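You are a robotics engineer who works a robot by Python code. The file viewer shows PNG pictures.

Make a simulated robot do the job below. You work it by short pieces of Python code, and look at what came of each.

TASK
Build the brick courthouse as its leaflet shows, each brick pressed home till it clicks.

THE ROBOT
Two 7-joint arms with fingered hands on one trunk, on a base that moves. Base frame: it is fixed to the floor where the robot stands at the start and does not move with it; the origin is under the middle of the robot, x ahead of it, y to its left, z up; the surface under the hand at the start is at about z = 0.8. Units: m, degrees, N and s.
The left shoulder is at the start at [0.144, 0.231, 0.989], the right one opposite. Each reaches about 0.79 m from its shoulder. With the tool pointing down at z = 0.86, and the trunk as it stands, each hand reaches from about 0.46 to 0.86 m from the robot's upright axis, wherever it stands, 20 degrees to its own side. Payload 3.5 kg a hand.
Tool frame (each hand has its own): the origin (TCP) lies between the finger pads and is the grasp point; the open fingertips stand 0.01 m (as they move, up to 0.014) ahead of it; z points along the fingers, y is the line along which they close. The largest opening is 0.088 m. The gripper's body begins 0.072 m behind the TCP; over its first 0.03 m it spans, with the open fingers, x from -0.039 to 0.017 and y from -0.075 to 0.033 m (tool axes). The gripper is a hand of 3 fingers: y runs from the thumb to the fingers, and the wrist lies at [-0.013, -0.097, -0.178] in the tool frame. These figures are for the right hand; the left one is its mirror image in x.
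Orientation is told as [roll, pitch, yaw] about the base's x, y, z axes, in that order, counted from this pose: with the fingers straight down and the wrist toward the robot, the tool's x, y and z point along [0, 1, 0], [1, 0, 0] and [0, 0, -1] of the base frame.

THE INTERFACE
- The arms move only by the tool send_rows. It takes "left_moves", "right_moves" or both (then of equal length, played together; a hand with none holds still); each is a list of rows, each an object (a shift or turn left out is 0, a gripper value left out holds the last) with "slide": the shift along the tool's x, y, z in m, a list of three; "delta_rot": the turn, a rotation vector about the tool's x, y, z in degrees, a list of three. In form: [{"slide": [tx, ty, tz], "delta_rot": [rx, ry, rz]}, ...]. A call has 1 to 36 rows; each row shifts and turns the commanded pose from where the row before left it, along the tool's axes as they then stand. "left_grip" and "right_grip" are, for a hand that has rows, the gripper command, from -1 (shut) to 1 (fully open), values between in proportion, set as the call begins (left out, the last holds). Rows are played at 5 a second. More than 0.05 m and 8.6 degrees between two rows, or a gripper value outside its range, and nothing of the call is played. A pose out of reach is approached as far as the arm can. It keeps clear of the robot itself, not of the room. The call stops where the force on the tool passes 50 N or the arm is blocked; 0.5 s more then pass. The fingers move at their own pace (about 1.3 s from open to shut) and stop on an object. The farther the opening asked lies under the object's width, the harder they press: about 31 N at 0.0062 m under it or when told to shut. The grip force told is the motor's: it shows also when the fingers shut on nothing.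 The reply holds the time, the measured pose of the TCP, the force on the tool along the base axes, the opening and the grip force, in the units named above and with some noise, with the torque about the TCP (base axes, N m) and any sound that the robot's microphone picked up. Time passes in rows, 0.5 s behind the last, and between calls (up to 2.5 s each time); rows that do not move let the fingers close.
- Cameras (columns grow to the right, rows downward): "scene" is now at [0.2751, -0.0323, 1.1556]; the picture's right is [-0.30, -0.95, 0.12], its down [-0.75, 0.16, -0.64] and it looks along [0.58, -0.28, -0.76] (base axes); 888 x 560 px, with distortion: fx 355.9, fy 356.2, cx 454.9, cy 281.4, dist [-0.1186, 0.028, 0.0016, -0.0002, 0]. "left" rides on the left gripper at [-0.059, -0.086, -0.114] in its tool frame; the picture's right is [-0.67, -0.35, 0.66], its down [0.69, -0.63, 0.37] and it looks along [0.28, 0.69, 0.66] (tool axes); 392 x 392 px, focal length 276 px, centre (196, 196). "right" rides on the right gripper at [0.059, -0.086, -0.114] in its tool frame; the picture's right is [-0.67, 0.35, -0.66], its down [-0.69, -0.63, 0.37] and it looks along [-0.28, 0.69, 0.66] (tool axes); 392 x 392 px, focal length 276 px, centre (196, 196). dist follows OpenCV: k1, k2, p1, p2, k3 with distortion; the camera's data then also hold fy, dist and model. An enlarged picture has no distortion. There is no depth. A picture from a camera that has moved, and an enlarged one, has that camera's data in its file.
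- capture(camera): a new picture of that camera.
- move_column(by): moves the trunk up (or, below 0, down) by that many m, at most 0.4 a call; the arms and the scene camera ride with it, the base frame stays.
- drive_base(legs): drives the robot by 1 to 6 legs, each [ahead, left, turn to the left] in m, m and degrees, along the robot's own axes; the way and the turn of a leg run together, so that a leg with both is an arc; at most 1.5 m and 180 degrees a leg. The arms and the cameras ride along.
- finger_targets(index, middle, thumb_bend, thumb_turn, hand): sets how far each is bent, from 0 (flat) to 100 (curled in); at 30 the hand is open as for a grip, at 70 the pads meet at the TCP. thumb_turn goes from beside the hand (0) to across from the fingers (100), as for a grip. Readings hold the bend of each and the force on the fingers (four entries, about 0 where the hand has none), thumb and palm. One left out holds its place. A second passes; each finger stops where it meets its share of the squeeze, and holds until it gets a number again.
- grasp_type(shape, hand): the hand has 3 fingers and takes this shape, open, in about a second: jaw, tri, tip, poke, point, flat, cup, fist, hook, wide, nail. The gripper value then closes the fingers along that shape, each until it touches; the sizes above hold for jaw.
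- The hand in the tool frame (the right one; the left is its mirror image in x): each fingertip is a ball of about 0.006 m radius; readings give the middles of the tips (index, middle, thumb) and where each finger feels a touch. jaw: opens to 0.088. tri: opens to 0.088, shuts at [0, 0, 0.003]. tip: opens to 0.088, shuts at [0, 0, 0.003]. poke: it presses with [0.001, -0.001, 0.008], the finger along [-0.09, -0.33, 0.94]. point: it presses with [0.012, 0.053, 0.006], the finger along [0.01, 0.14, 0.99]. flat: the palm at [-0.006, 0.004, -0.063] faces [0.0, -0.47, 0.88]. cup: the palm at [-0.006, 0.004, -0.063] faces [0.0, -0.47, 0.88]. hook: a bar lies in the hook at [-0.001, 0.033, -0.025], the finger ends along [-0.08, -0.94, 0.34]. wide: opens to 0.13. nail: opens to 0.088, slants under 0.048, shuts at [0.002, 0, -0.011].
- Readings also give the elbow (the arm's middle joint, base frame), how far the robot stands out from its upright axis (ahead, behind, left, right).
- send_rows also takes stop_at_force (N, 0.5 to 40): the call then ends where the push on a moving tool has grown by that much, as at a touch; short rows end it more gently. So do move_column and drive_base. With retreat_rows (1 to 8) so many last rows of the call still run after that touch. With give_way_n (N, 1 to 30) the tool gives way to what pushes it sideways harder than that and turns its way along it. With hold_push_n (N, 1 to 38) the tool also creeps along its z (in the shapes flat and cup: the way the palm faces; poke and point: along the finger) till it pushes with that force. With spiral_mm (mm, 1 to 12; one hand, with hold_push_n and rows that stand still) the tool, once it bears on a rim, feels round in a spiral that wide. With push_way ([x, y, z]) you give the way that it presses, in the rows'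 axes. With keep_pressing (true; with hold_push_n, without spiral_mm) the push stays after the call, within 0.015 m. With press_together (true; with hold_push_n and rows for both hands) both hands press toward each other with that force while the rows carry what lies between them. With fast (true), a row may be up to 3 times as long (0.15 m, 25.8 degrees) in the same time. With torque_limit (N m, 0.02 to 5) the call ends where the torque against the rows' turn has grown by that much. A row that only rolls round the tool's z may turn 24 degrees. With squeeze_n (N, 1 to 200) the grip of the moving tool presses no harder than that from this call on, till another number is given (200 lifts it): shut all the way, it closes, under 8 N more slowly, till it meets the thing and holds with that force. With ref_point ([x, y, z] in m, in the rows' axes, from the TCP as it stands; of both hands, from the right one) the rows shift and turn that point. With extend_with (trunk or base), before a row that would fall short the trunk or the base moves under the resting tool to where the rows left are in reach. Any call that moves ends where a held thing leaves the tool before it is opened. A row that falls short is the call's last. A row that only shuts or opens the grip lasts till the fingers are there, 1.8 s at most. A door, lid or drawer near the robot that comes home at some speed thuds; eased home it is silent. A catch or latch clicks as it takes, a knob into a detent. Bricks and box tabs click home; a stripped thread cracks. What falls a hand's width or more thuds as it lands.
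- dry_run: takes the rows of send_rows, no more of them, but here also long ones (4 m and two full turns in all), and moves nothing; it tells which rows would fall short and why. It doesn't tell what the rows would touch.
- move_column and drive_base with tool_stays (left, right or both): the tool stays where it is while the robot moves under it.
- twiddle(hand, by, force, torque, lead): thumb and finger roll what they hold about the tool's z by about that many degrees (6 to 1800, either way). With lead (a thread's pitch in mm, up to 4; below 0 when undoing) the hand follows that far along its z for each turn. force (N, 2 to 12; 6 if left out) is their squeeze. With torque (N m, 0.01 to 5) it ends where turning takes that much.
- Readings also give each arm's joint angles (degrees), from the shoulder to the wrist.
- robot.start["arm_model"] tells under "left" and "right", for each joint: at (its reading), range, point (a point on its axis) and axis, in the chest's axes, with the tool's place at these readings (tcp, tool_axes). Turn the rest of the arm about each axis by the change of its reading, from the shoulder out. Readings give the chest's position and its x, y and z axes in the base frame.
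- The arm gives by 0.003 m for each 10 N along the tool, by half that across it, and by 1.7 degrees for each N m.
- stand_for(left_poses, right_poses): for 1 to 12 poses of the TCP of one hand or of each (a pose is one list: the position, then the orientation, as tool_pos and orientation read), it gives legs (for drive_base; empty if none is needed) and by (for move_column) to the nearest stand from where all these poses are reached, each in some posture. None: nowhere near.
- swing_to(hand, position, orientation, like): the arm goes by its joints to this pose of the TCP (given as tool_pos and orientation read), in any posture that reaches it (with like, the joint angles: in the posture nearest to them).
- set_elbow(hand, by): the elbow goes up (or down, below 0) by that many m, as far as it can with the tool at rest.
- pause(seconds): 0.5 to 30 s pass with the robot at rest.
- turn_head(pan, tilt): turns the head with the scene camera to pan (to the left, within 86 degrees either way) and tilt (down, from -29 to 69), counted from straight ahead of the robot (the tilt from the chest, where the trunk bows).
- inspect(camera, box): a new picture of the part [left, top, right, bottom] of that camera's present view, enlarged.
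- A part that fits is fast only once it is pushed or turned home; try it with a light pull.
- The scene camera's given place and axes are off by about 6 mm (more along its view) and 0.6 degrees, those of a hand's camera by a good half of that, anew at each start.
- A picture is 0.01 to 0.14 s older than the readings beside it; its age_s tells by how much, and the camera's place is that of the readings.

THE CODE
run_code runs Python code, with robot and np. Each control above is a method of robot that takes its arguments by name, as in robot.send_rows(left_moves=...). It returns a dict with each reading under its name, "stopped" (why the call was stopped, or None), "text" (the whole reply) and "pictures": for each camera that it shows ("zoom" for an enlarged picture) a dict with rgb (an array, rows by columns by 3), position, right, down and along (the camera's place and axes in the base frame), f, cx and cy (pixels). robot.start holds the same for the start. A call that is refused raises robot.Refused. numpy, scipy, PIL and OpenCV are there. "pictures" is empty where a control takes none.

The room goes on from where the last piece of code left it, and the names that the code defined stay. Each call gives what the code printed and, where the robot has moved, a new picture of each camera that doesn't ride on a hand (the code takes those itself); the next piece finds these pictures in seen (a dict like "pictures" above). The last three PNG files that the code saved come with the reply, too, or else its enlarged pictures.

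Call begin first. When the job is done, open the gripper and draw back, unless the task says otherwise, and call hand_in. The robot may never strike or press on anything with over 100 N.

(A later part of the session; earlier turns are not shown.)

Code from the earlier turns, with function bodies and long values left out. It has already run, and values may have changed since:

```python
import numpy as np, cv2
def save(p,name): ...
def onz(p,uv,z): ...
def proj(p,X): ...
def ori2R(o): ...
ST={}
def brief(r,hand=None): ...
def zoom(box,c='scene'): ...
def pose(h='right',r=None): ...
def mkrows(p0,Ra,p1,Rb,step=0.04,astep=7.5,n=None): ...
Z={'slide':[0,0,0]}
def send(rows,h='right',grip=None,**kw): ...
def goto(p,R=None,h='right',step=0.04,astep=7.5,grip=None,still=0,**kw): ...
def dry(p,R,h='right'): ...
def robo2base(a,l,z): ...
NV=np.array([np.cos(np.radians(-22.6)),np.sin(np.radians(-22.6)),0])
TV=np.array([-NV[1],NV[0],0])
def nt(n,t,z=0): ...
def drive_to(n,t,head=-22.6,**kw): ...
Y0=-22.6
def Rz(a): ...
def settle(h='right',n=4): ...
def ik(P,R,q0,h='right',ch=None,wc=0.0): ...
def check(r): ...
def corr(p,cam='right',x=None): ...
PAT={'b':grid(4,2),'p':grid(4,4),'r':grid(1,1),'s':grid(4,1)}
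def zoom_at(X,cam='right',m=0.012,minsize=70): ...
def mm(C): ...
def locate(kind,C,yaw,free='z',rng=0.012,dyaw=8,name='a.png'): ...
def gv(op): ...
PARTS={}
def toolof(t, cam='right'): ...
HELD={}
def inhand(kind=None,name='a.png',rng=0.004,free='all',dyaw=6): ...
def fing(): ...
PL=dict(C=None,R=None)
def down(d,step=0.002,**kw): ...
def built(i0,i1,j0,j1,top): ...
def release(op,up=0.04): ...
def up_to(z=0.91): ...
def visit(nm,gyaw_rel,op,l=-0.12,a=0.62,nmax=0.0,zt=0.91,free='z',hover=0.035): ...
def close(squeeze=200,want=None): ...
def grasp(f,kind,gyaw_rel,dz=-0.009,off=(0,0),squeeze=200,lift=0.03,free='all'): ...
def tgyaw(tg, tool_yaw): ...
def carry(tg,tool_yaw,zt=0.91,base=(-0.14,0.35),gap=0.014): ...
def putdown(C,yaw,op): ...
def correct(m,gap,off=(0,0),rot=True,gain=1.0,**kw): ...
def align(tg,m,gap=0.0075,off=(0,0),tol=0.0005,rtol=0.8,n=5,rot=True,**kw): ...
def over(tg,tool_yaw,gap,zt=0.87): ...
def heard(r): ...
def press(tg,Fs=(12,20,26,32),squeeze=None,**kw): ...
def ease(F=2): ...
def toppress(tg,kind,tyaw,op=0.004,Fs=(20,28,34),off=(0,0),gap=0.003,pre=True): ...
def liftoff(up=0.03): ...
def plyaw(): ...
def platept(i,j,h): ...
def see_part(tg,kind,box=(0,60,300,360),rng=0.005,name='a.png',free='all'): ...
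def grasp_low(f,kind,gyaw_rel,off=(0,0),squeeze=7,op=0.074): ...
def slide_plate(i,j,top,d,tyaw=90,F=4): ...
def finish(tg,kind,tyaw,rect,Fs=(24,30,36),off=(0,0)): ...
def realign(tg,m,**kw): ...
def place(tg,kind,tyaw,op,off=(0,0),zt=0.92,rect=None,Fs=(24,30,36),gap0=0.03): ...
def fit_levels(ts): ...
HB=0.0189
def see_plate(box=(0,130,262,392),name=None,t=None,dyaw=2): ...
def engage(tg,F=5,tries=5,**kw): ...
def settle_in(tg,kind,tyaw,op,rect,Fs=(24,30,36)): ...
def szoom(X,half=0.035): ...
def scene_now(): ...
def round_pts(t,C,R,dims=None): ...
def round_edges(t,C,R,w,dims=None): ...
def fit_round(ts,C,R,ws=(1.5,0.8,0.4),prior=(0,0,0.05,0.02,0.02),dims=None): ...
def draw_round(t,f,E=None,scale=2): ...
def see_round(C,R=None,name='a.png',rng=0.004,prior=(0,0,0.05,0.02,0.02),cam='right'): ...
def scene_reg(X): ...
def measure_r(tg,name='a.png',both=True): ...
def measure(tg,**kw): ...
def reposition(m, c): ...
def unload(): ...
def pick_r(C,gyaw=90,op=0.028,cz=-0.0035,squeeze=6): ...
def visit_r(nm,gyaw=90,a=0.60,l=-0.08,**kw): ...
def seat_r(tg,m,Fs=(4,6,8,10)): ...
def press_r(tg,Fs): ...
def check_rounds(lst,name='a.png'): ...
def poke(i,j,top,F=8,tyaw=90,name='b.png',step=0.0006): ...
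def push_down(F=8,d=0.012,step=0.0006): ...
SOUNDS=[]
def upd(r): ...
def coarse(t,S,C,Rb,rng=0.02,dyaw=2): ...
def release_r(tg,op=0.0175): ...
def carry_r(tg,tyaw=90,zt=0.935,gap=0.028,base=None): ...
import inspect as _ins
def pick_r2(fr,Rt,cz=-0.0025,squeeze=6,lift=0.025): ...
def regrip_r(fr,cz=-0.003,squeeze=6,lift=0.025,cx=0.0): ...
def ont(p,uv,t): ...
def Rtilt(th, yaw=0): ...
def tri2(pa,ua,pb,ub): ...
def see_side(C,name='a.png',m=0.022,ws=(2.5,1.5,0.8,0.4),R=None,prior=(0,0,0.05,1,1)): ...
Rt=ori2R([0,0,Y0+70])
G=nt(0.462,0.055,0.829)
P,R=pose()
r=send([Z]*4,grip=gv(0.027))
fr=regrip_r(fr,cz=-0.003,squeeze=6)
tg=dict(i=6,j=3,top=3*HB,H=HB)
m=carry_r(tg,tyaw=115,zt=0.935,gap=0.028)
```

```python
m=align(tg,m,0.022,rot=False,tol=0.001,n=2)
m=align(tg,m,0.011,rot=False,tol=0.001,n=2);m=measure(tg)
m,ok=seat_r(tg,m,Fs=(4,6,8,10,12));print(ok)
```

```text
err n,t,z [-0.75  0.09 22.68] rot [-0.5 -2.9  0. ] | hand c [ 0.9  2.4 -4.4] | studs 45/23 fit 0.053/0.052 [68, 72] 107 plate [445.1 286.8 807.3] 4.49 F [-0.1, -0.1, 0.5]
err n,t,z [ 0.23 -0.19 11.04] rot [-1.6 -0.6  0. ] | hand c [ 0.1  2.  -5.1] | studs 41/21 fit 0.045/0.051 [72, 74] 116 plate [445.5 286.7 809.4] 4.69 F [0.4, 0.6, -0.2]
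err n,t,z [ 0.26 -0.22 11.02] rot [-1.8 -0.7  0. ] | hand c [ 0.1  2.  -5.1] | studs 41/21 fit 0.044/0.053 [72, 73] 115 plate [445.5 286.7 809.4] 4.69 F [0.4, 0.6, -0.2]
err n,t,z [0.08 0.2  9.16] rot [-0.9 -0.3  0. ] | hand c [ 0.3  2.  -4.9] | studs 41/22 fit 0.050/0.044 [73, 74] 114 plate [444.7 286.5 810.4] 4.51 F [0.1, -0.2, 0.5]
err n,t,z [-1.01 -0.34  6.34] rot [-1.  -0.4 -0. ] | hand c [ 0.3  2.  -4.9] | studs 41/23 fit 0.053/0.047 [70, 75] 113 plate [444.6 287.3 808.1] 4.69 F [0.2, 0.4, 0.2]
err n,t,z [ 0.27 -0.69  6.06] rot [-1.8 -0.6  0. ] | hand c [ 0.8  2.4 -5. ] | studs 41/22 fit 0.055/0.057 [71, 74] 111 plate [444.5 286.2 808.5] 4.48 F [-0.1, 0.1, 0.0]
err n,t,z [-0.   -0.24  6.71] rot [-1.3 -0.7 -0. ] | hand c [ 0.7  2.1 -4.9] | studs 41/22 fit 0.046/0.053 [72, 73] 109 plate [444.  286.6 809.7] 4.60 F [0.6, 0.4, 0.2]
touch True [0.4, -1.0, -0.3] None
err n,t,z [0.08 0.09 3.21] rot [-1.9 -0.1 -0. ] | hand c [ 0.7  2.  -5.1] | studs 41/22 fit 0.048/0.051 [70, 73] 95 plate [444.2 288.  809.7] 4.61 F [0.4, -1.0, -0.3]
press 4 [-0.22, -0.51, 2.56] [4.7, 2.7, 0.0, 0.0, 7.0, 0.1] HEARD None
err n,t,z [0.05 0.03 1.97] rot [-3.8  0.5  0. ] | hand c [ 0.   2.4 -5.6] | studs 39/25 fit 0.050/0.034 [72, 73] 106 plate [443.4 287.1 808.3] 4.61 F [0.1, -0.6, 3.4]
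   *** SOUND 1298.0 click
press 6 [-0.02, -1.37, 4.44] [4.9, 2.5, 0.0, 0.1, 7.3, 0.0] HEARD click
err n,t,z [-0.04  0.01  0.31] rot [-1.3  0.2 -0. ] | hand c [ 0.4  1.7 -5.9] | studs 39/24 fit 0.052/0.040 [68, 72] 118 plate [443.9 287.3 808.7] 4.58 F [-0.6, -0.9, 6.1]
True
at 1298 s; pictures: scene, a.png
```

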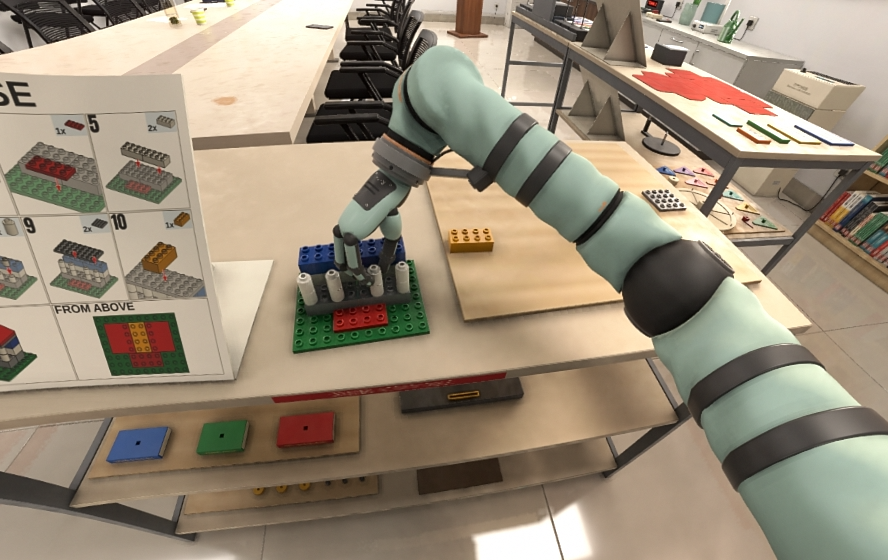

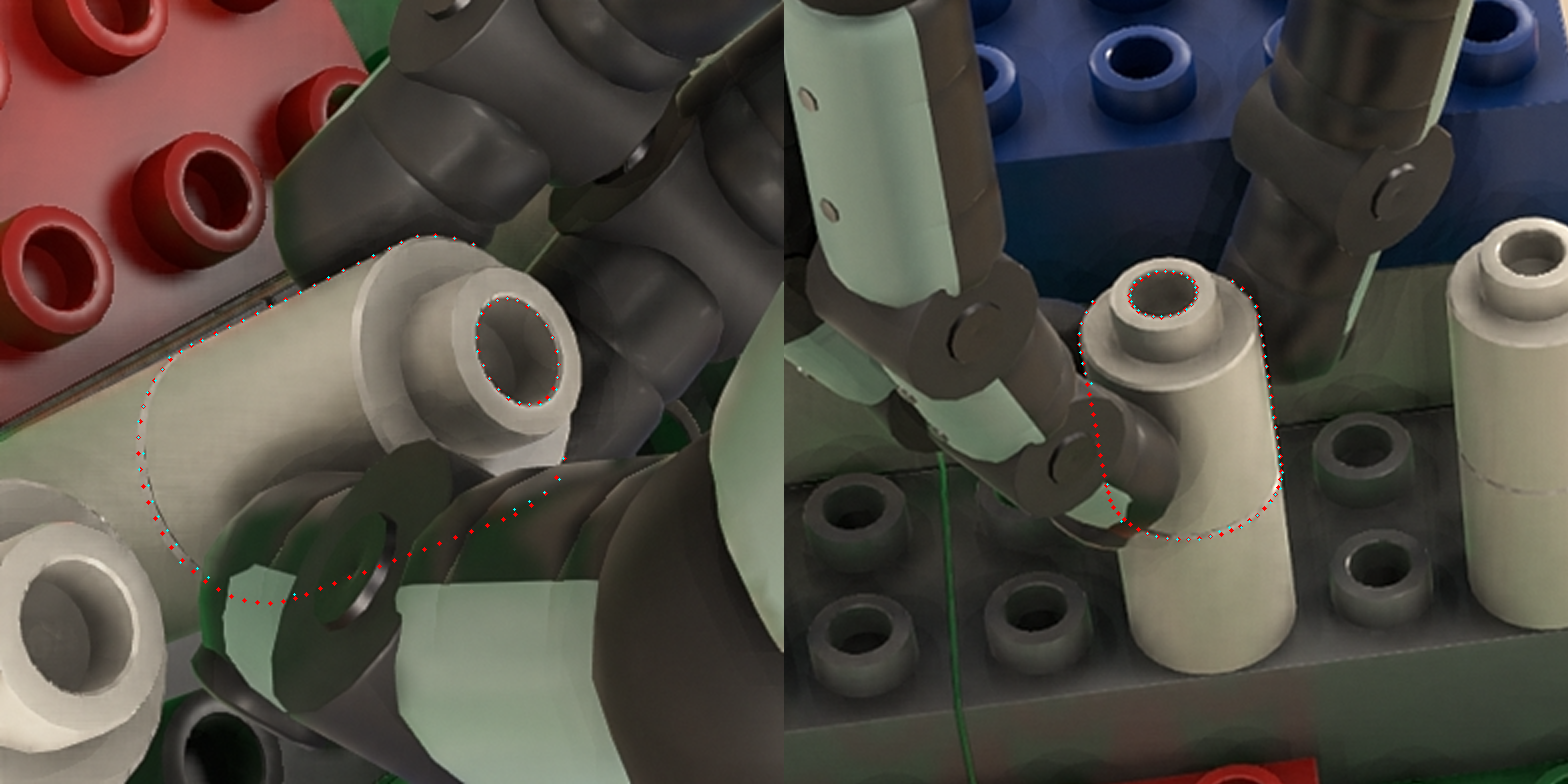

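```python
r=send([Z]*4,grip=-1,squeeze_n=1);fing();print(r['right_mean force'])
r=send([Z]*3,grip=gv(0.0175));r=upd(robot.pause(seconds=0.5));print('opened',r['right_opening'],r['right_mean force']);fing()
P,R=pose();r=send(mkrows(P,R,P+[0,0,0.024],R,0.003),stop_at_force=3);print('lifted',r['stopped'],heard(r));settle()
P,R=pose();HELD.update(c=R.T@(platept(tg['i'],tg['j'],tg['top'])-P),R=R.T@PL['R']);m=measure(tg);built(6,6,3,3,3*HB);print(SOUNDS[-5:])
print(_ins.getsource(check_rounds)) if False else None
```

```text
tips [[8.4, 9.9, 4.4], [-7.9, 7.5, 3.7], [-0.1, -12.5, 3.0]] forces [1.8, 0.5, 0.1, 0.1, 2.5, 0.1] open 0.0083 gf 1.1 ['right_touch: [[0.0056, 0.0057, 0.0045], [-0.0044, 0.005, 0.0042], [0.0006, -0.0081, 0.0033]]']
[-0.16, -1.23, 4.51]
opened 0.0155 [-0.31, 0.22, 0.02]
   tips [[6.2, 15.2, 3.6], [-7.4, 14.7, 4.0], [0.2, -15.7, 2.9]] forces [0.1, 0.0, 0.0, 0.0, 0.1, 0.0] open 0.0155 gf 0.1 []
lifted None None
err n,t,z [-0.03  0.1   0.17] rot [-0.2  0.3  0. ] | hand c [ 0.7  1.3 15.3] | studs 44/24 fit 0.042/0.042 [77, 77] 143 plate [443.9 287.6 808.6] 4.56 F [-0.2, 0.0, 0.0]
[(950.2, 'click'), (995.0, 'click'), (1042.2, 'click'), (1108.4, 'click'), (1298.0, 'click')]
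at 1304 s; pictures: scene, a.png
```

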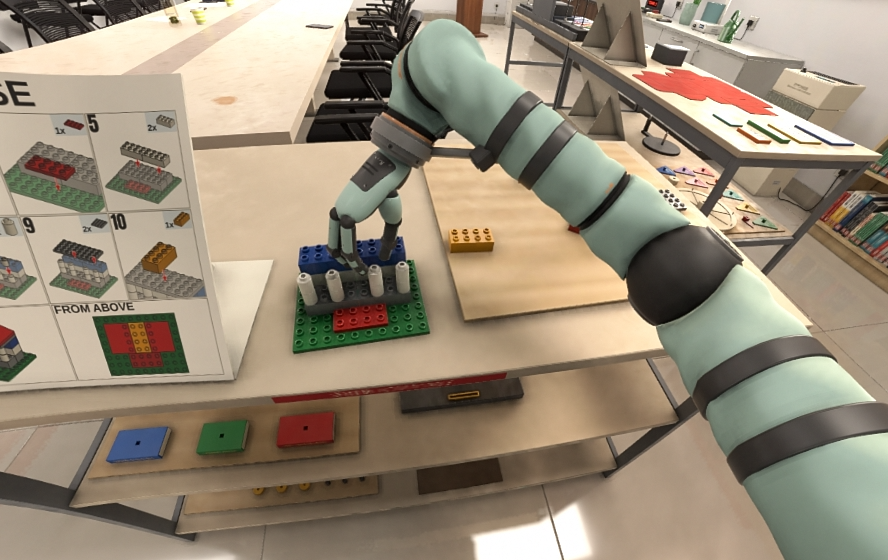

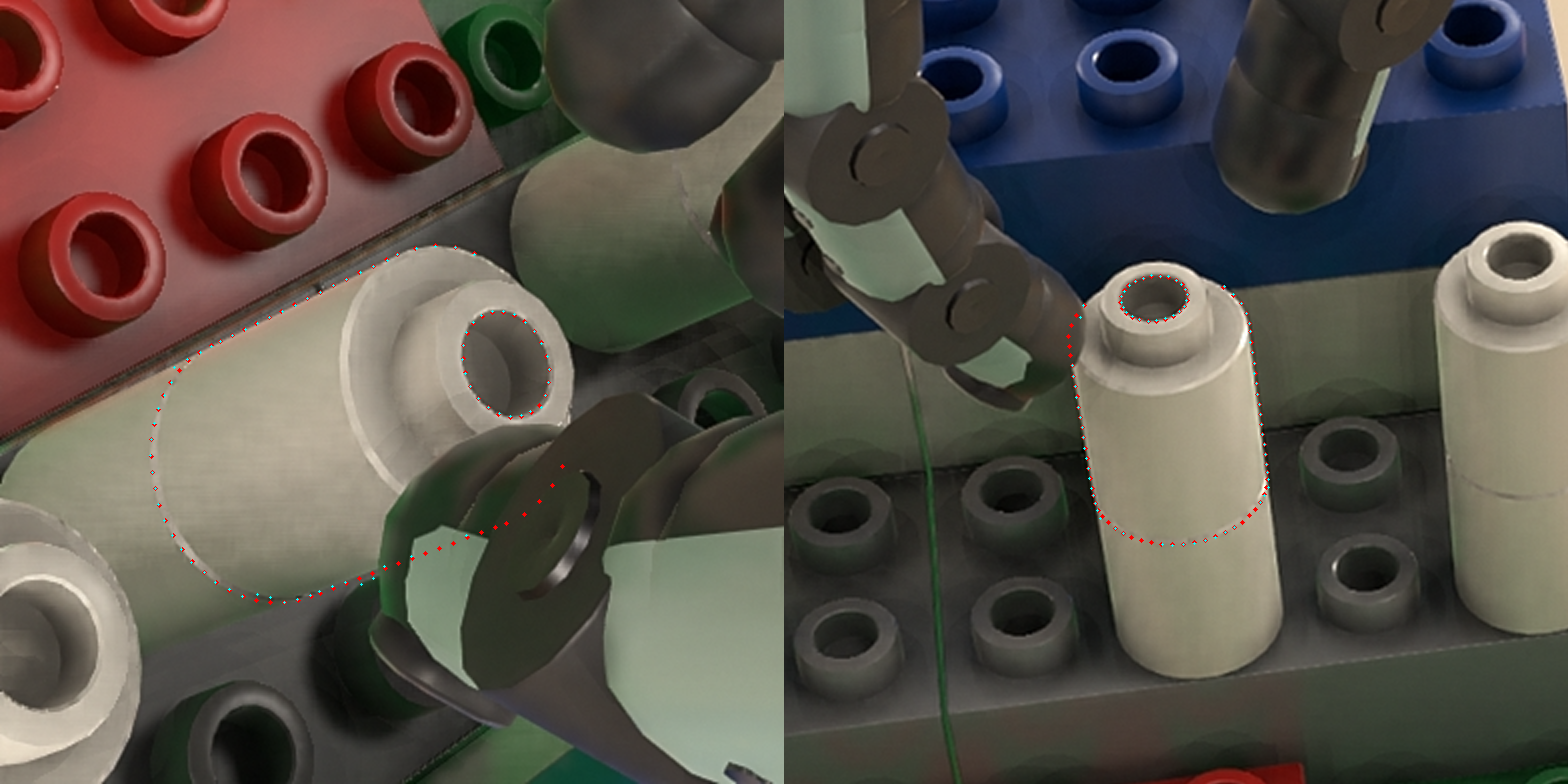

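```python
up_to(0.95);check(goto(robo2base(0.60,-0.14,0.95),ori2R([0,0,Y0+60])));settle()
try: check_rounds([(1,3),(3,3),(6,3),(8,3)])
except Exception as e: print('chk',e)
drive_to(-0.2,0.45);upd(robot.turn_head(pan=15,tilt=22))
```

```text
1 3 bottom err [ 0.04 -0.1   0.29] top err [ 0.07 -0.45  0.29] tilt [ 0.1 -0.9] 0.046 [74, 88] 129
3 3 bottom err [-0.   -0.05  0.09] top err [0.02 0.15 0.09] tilt [0.1 0.5] 0.046 [88, 88] 169
6 3 bottom err [0.01 0.08 0.1 ] top err [0.15 0.14 0.1 ] tilt [0.3 0.1] 0.005 [88, 88] 175
8 3 bottom err [-0.06 -0.01  0.16] top err [ 0.05 -0.1   0.16] tilt [ 0.3 -0.2] 0.007 [83, 88] 163
base n,t [-0.1974  0.4483] -22.9 None
at 1311 s; pictures: scene, a.png
```

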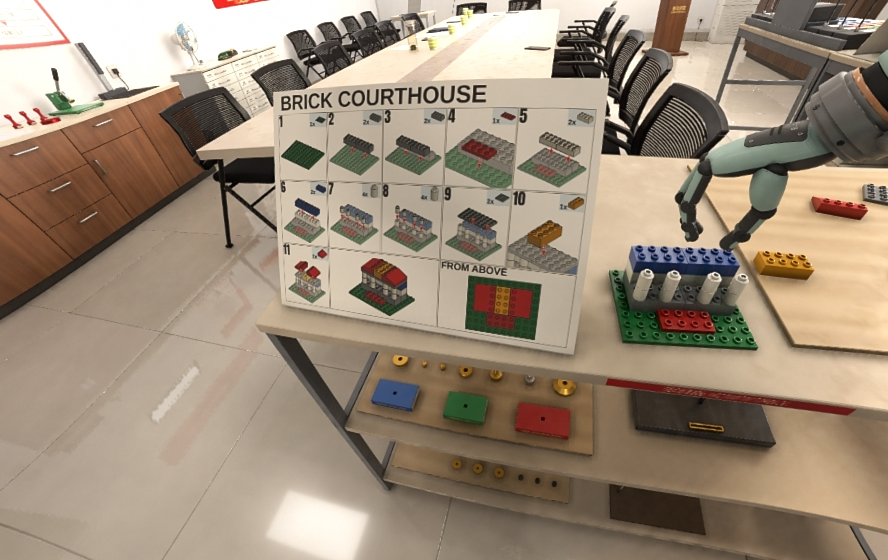

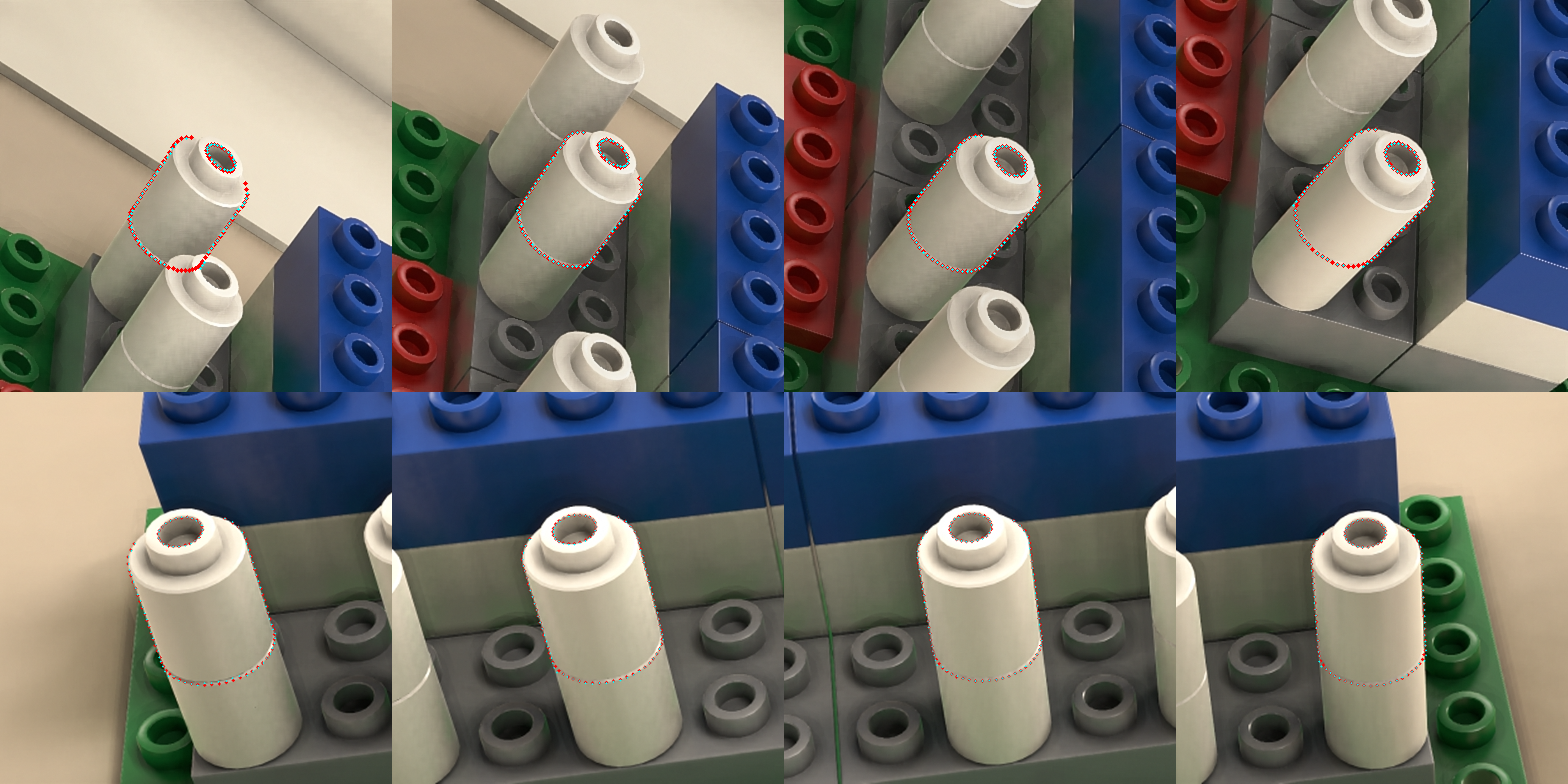

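```python
save(zoom([435,180,590,278]),'a.png');save(zoom([275,238,435,330]),'b.png');save(zoom([425,255,580,350]),'c.png')
```

```text
at 1311 s; pictures: a.png, b.png, c.png
```

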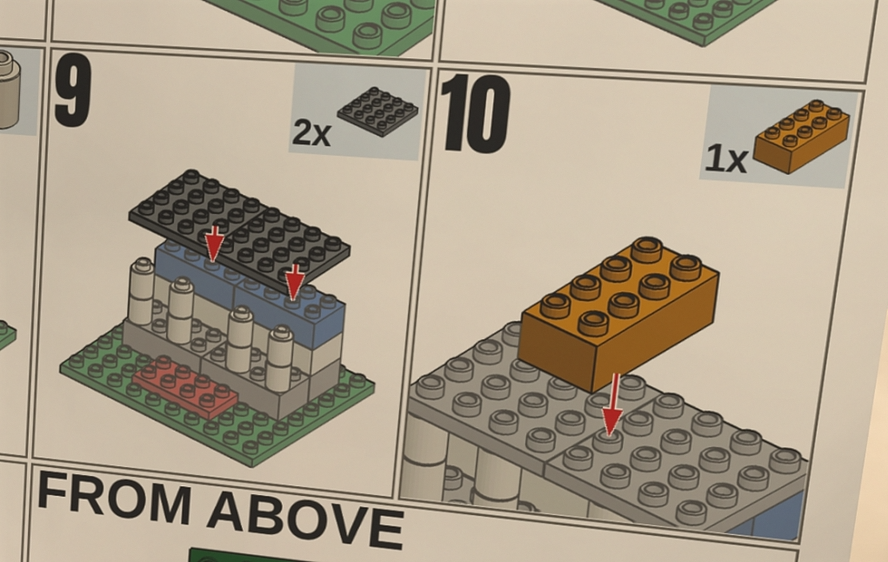

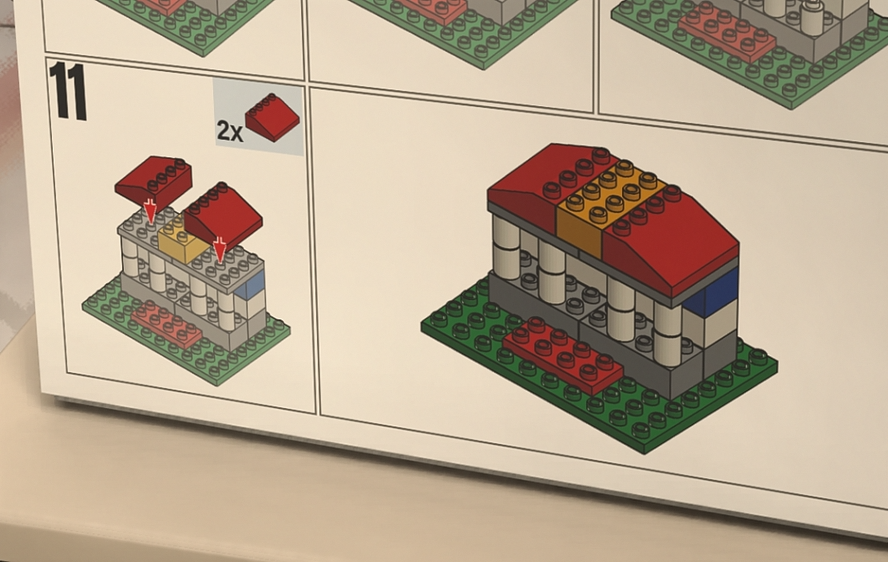

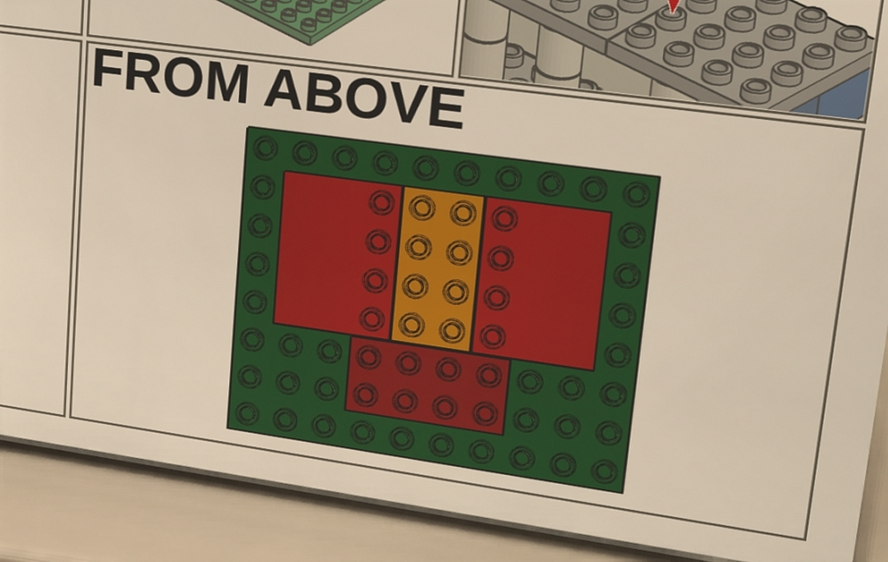

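```python
print({k:v.shape for k,v in PAT.items()},PARTS['P2'],PARTS['P1'],PAT['s'])
upd(robot.turn_head(pan=-10,tilt=25))
f=visit('P2',0,0.078,l=-0.12,a=0.62,nmax=0.01,zt=0.95,hover=0.022)
```

```text
{'b': (8, 3), 'p': (16, 3), 'r': (1, 3), 's': (4, 3)} {'kind': 'p', 'C': array([ 0.4784, -0.5041,  0.8135]), 'yaw': -20.6} {'kind': 'p', 'C': array([ 0.6572, -0.4276,  0.8135]), 'yaw': -46.6} [[-0.024  0.     0.   ]
 [-0.008  0.     0.   ]
 [ 0.008  0.     0.   ]
 [ 0.024  0.     0.   ]]
base n,t [ 0.006  -0.1588] -23.1 None
[104.2, 61.3, -67.0, 107.1, 90.9, -95.5, 98.5]
part [ 638.5 -287.8  816. ] yaw 3.74 n 12 err 0.031 0.07 score 10.05
at 1320 s; pictures: scene, a.png
```

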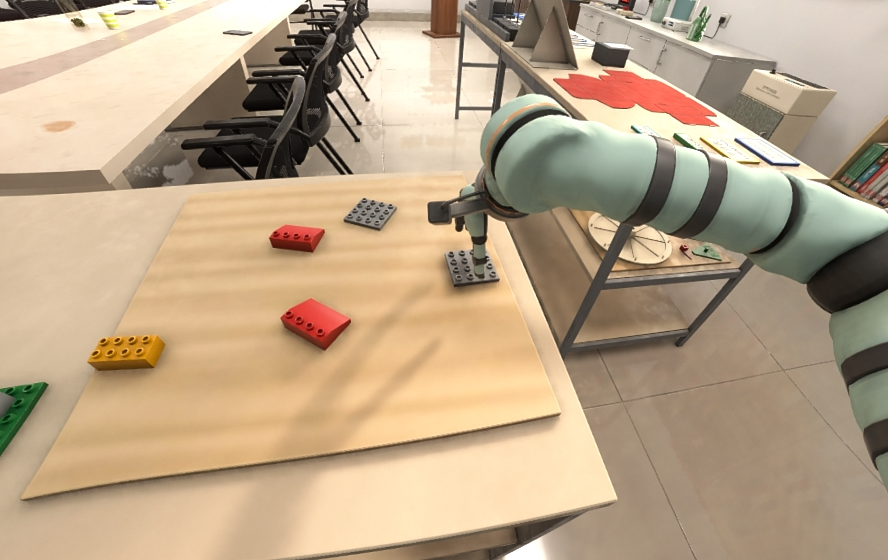

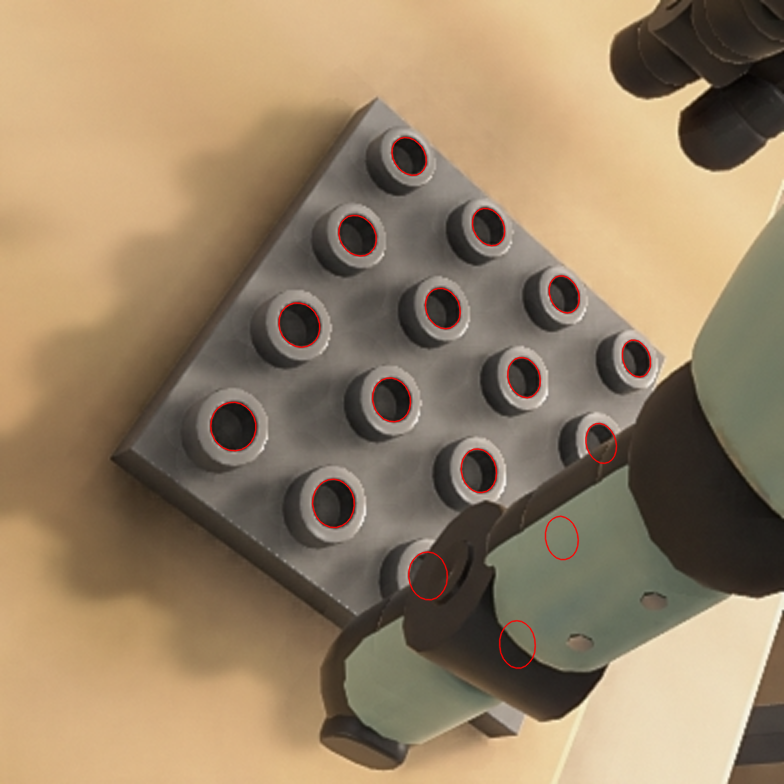

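```python
def grasp_low2(f,kind,gyaw_rel,off=(0,0),squeeze=7,op=0.076):
    C=f['C'];Rt=ori2R([0,0,f['yaw']+gyaw_rel]);G=C+f['R']@np.array([off[0],off[1],0])-Rt[:,1]*0.0015
    check(goto([G[0],G[1],C[2]+0.016],Rt,grip=gv(op)));settle()
    f2=locate(kind,C,f['yaw'],'z',rng=0.004,dyaw=3);C=f2['C'];Rt=ori2R([0,0,f2['yaw']+gyaw_rel]);G=C+f2['R']@np.array([off[0],off[1],0])-Rt[:,1]*0.0015
    P,R=toolof(f2['t'])
    r=check(send(mkrows(P,R,[G[0],G[1],C[2]+0.005],Rt,0.005)));settle();print(mm(pose()[0]),ST['right_ft_force'])
    r=down(0.011,0.001,stop_at_force=2);P,_=pose();print('at',mm(P),'studtop',mm(G),r['stopped'] is not None,r['right_ft_force']);fing()
    r=send([Z]*3,hold_push_n=1.5);print(mm(pose()[0]),r['right_ft_force'])
    close(squeeze);fing()
    P,R=pose();HELD.update(kind=kind,c=R.T@(C-P),R=R.T@f2['R']);print(mm(P))
    r=goto(P+[0,0,0.012],step=0.003);brief(r,'right');fing()
    return inhand(rng=0.006,dyaw=10)
fi=grasp_low2(f,'p',0)
```

```text
part [ 639.1 -286.5  815.5] yaw 3.84 n 11 err 0.037 0.12 score 9.27
[ 638.6 -287.1  821. ] [-0.5, -0.4, -0.3]
at [ 638.7 -286.3  817.6] studtop [ 637.6 -286.6  815.5] True [-0.1, -0.4, -0.5]
   tips [[6.6, 44.0, 2.8], [-7.8, 43.7, 3.2], [0.2, -45.1, 3.1]] forces [0.0, 0.0, 0.1, 0.1, 0.1, 0.0] open 0.0771 gf 0.0 []
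[ 638.7 -286.1  817.2] [-1.3, -0.8, 3.0]
closed 0 0.0612 7.0 [0.9, -0.6, 1.5]
   tips [[6.3, 34.0, 3.3], [-8.1, 33.5, 2.8], [0.4, -39.4, 3.4]] forces [2.7, 4.4, 0.0, 0.0, 5.2, 0.0] open 0.0612 gf 7.0 ['right_touch: [[0.0087, 0.0314, 0.006], [-0.0075, 0.0287, 0.004], [-0.0004, -0.0346, 0.003]]']
[ 640.2 -286.6  816.5]
t=1328.5 stop=None
 right: pos=[0.4801, -0.5107, 0.829] ori=[0.1, -0.1, -18.8] F=[0.4, 0.6, 0.5] M=[-0.03, 0.02, -0.01] open=0.0354 gf=6.0
  >right joints allow a turn about the tool's z of: [100.0, -130.0]
   tips [[7.4, 23.2, 3.2], [-7.3, 20.3, 3.1], [1.3, -24.5, 2.3]] forces [0.1, 0.0, 0.1, 0.1, 0.0, 0.0] open 0.0354 gf 6.0 []
Traceback (most recent call last):
  File "code176", line 13, in <module>
    fi=grasp_low2(f,'p',0)
  File "code176", line 12, in grasp_low2
    return inhand(rng=0.006,dyaw=10)
TypeError: 'NoneType' object is not subscriptable
at 1329 s; pictures: scene, a.png
```

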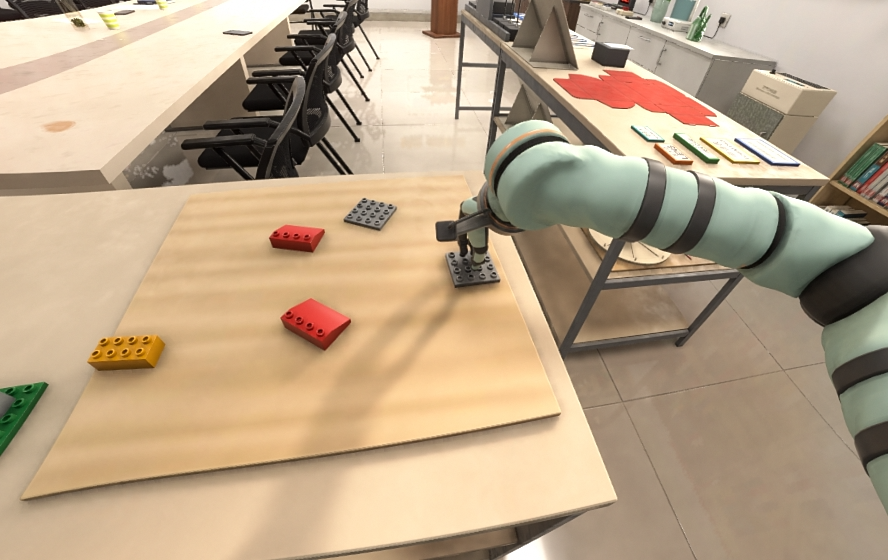

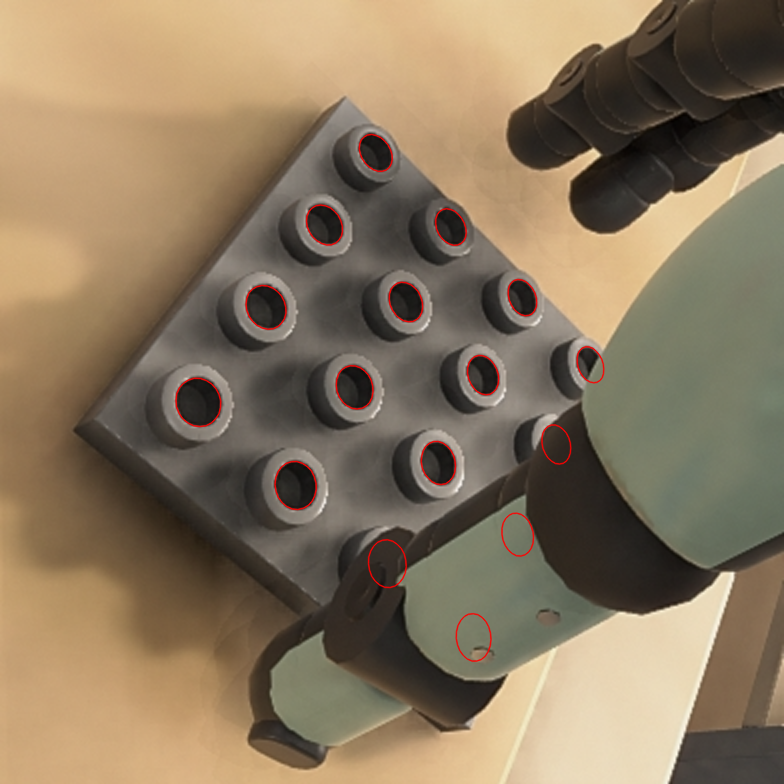

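```python
r=send([Z]*4,grip=gv(0.078),squeeze_n=200);up_to(0.845);settle()
f=locate('p',f['C'],f['yaw'],'z',rng=0.006,dyaw=5)
p=corr(scene_now(),'scene')
zc=corr(zoom([500,370,620,450]),'scene');save(zc,'b.png')
for uv in [(560,413),(22,497),(465,177),(300,462)]: print(uv,mm(onz(p,uv,0.8055)))
print('table corner',mm(onz(p,(617,500),0.798)))
```

```text
part [ 634.5 -288.1  816. ] yaw 3.45 n 12 err 0.03 0.09 score 9.5
(560, 413) [ 418.5 -340.8  805.5]
(22, 497) [396.9 157.3 805.5]
(465, 177) [ 884.7 -321.   805.5]
(300, 462) [402.4 -81.7 805.5]
table corner [ 329.6 -370.5  798. ]
at 1333 s; pictures: scene, a.png, b.png
```

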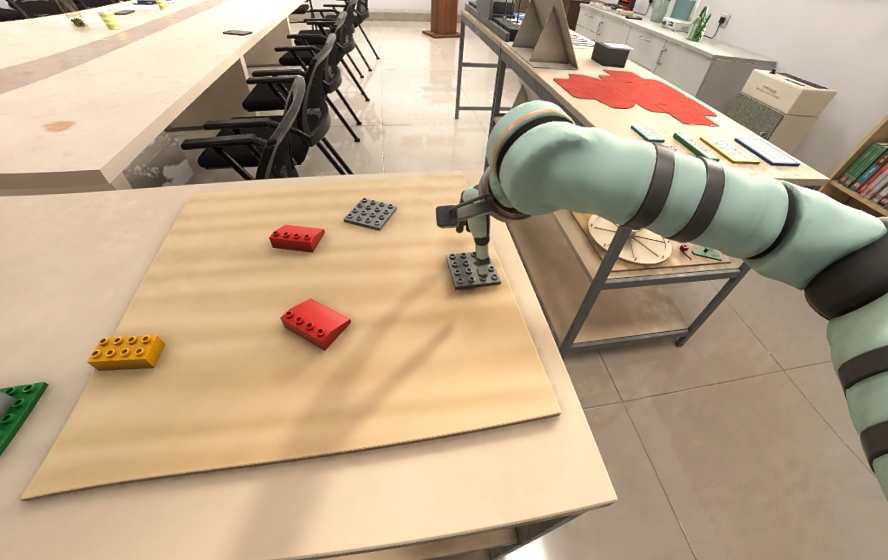

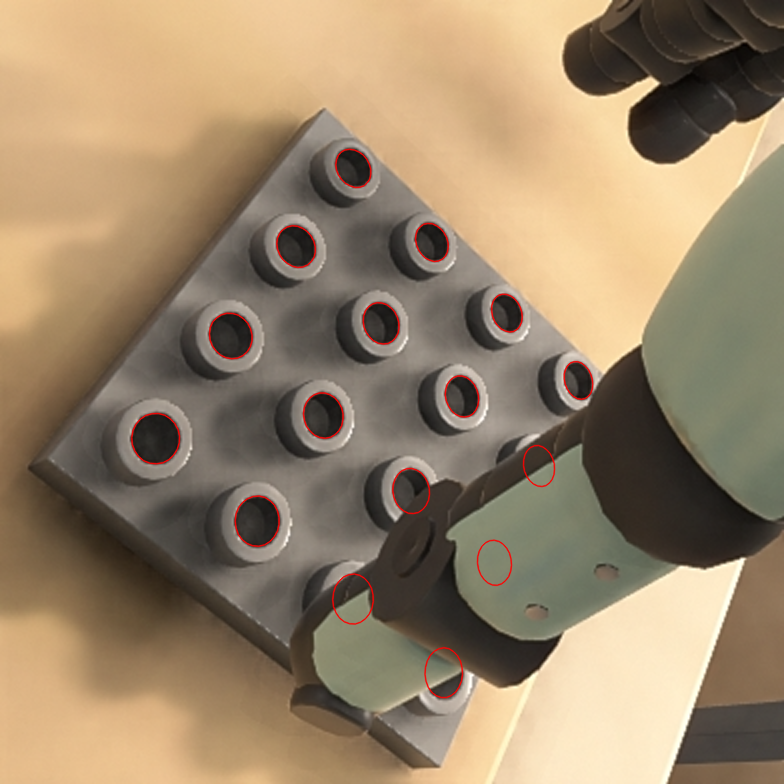

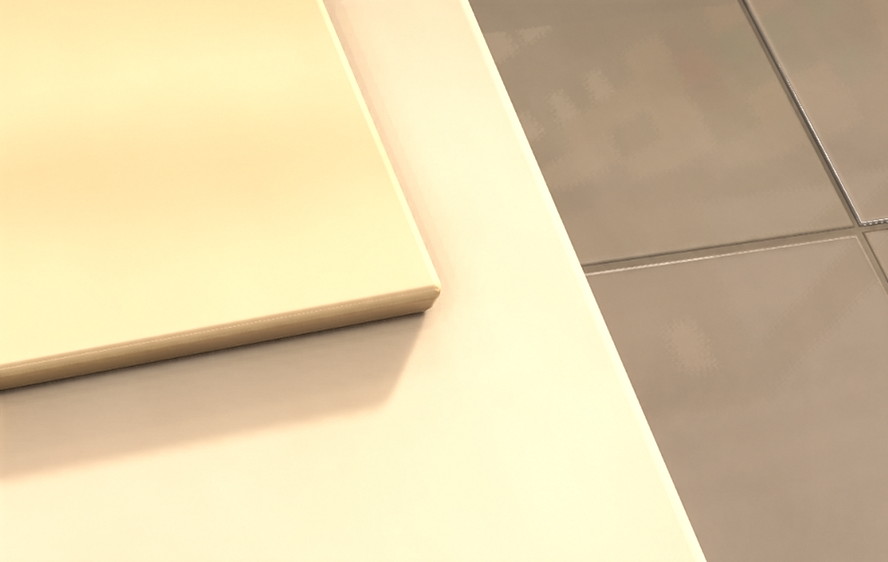

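```python
CORN=onz(zc,(440,287),0.8055);print('corner',mm(CORN))
up_to(0.87);drive_to(-0.09,-0.13)
C=f['C'];Rt=ori2R([0,0,f['yaw']])
check(goto([C[0],C[1],0.87],Rt));check(goto([C[0],C[1],0.84],Rt));settle();print(ST['right_joint angles'])
f=locate('p',C,f['yaw'],'z',rng=0.008,dyaw=4)
print(dry(nt(0.431,-0.327,0.82),ori2R([0,0,Y0-42.6]),'right')['text'][:200])
print(ik(nt(0.431,-0.327,0.82),ori2R([0,0,Y0-42.6]),np.array(ST['right_joint angles']),'right'))
```

```text
corner [ 419.  -342.2  805.5]
base n,t [-0.0908 -0.1306] -22.9 None
[100.9, 54.1, -62.9, 80.7, 86.7, -84.5, 72.4]
part [ 633.3 -288.8  816.5] yaw 3.53 n 12 err 0.035 0.1 score 10.38
every row is in reach
right fingertips at the last pose, as now bent (base frame): [[0.3, -0.504, 0.817], [0.287, -0.511, 0.817], [0.255, -0.425, 0.817]]
(array([ 112.6704,   68.543 ,  -83.2049,  127.5194,  112.7674, -126.803 ,  169.6559]), np.float64(1.0352505498033394e-05), np.float64(2.3440540840498443))
at 1338 s; pictures: scene, a.png
```

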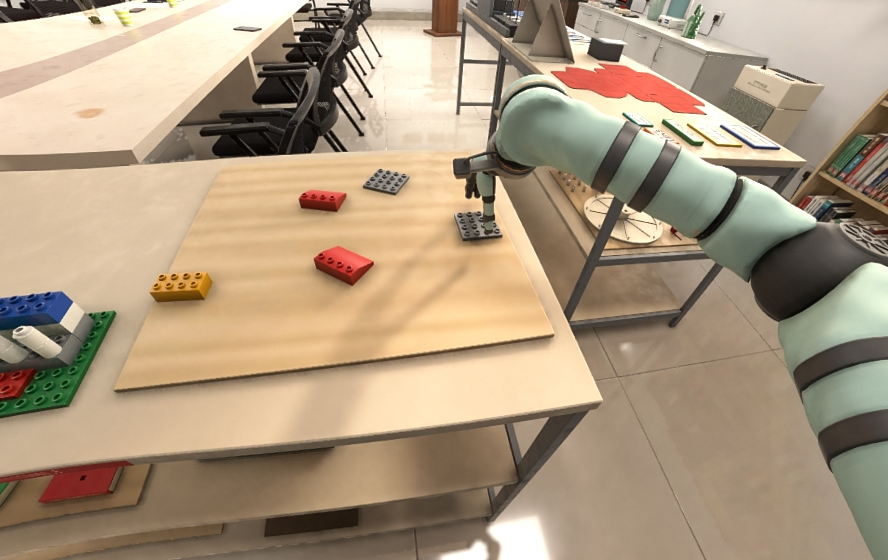

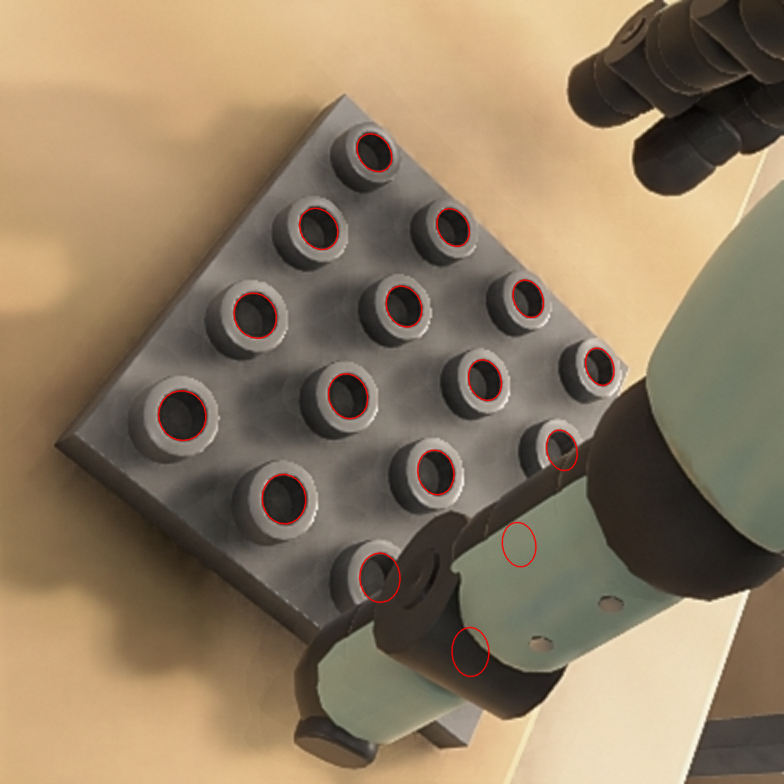

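```python
def slide_p(f,T,yawT,gyaw_rel=0,op=0.076,squeeze=3,step=0.01,astep=3):
    C=f['C'];Rt=ori2R([0,0,f['yaw']+gyaw_rel]);G=C-Rt[:,1]*0.0005
    P,R=toolof(f['t'])
    check(send(mkrows(P,R,[G[0],G[1],C[2]+0.014],Rt,0.01),grip=gv(op),squeeze_n=200));check(goto([G[0],G[1],C[2]+0.0055],Rt,step=0.005));settle()
    r=down(0.011,0.001,stop_at_force=2);r=send([Z]*2,hold_push_n=1.5);print('down',mm(pose()[0]),r['right_ft_force'])
    r=send([Z]*6,grip=-1,squeeze_n=squeeze);r=upd(robot.pause(seconds=0.5));fing()
    P,R=pose();c=R.T@(C-P);R1=Rz(yawT-f['yaw'])@R;P1=T-R1@c;P1[2]=P[2]
    r=send(mkrows(P,R,P1,R1,step,astep),hold_push_n=1.5);print('slid',r['stopped'],mm(pose()[0]),r['right_ft_force'],ST['right_joint angles']);fing()
    r=send([Z]*2,grip=gv(op),squeeze_n=200);upd(robot.pause(seconds=0.5))
    P,R=pose();check(goto(P+[0,0,0.02],step=0.005));settle()
    return locate('p',np.array([T[0],T[1],C[2]]),yawT,'z',rng=0.008,dyaw=8)
f=slide_p(f,nt(0.50,-0.29,0.816),Y0-42.6)
```

```text
down [ 633.1 -288.6  817. ] [0.3, 0.2, 3.0]
   tips [[8.6, 34.9, 3.4], [-6.9, 35.2, 3.1], [-0.2, -37.5, 2.9]] forces [1.7, 3.7, 0.0, 0.0, 3.1, 0.0] open 0.0599 gf 2.9 ['right_touch: [[0.0075, 0.0314, 0.0038], [-0.0095, 0.0348, 0.0071], [0.0002, -0.0336, 0.0028]]']
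slid None [ 500.  -288.3  816.3] [0.6, -0.1, 1.3] [112.8, 57.7, -82.8, 110.4, 108.4, -124.2, 161.7]
   tips [[8.6, 34.9, 3.4], [-6.9, 35.2, 3.1], [0.1, -37.6, 2.2]] forces [1.6, 2.8, 0.0, 0.0, 3.2, 0.0] open 0.0597 gf 2.4 ['right_touch: [[0.0077, 0.0315, 0.0043], [-0.0093, 0.0313, 0.0056], [-0.0002, -0.0329, 0.003]]']
part [ 499.4 -288.8  816.3] yaw -41.91 n 13 err 0.042 0.11 score 10.45
at 1353 s; pictures: scene, a.png
```

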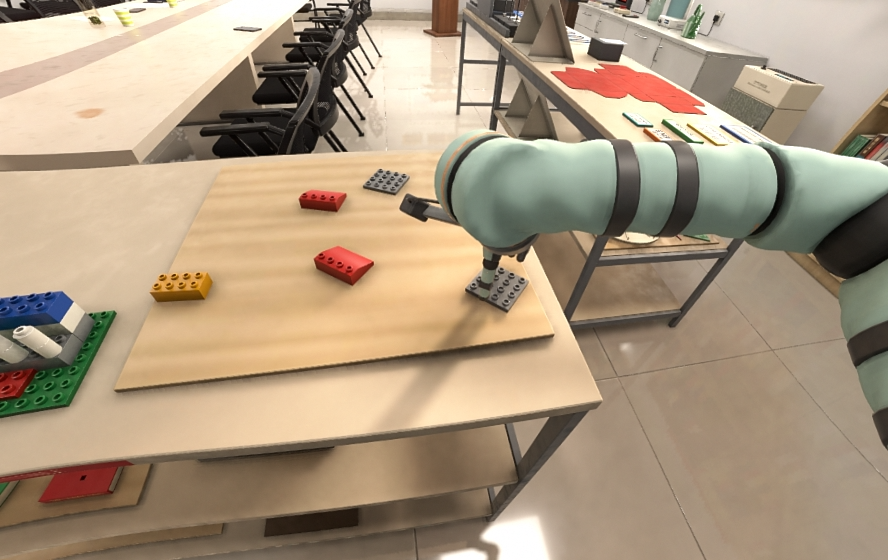

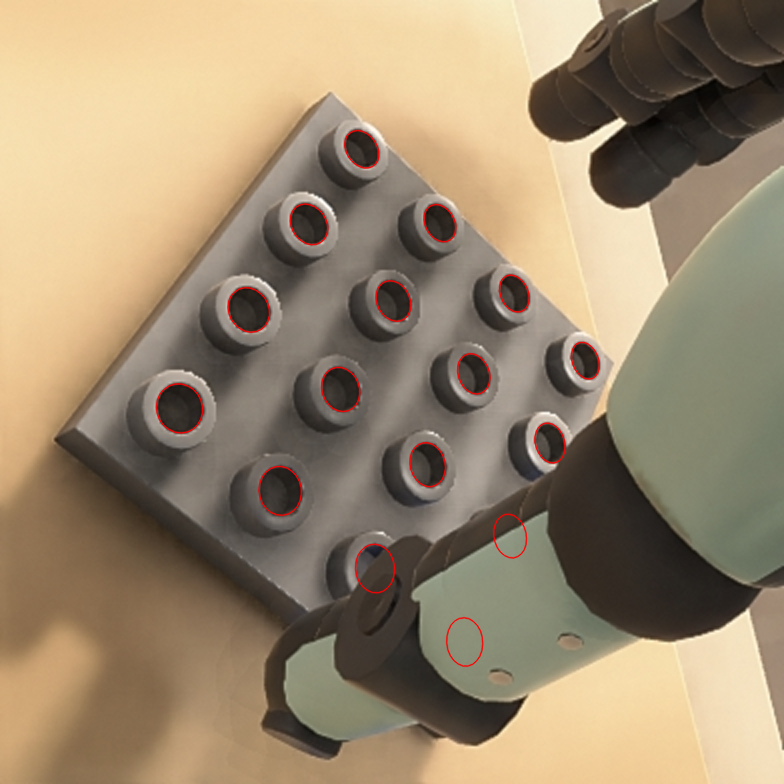

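```python
up_to(0.86);drive_to(-0.19,-0.14)
Rt=ori2R([0,0,f['yaw']]);check(goto(nt(0.44,-0.31,0.86),Rt));settle();print(ST['right_joint angles'])
t=zoom_at(np.array([CORN,CORN+0.05*NV,CORN+0.05*TV]),'right',m=0.015);save(t,'b.png');print(proj(t,CORN))
zc=szoom(nt(0.46,-0.31,0.81),0.07);save(zc,'c.png');print(proj(zc,CORN),proj(zc,f['C']))
```

```text
base n,t [-0.1903 -0.1399] -22.8 None
[115.5, 57.6, -79.6, 100.4, 109.9, -123.9, 150.3]
[301.4703 288.5585]
[604.3191 406.6405] [325.9198 169.1996]
at 1357 s; pictures: scene, b.png, c.png
```

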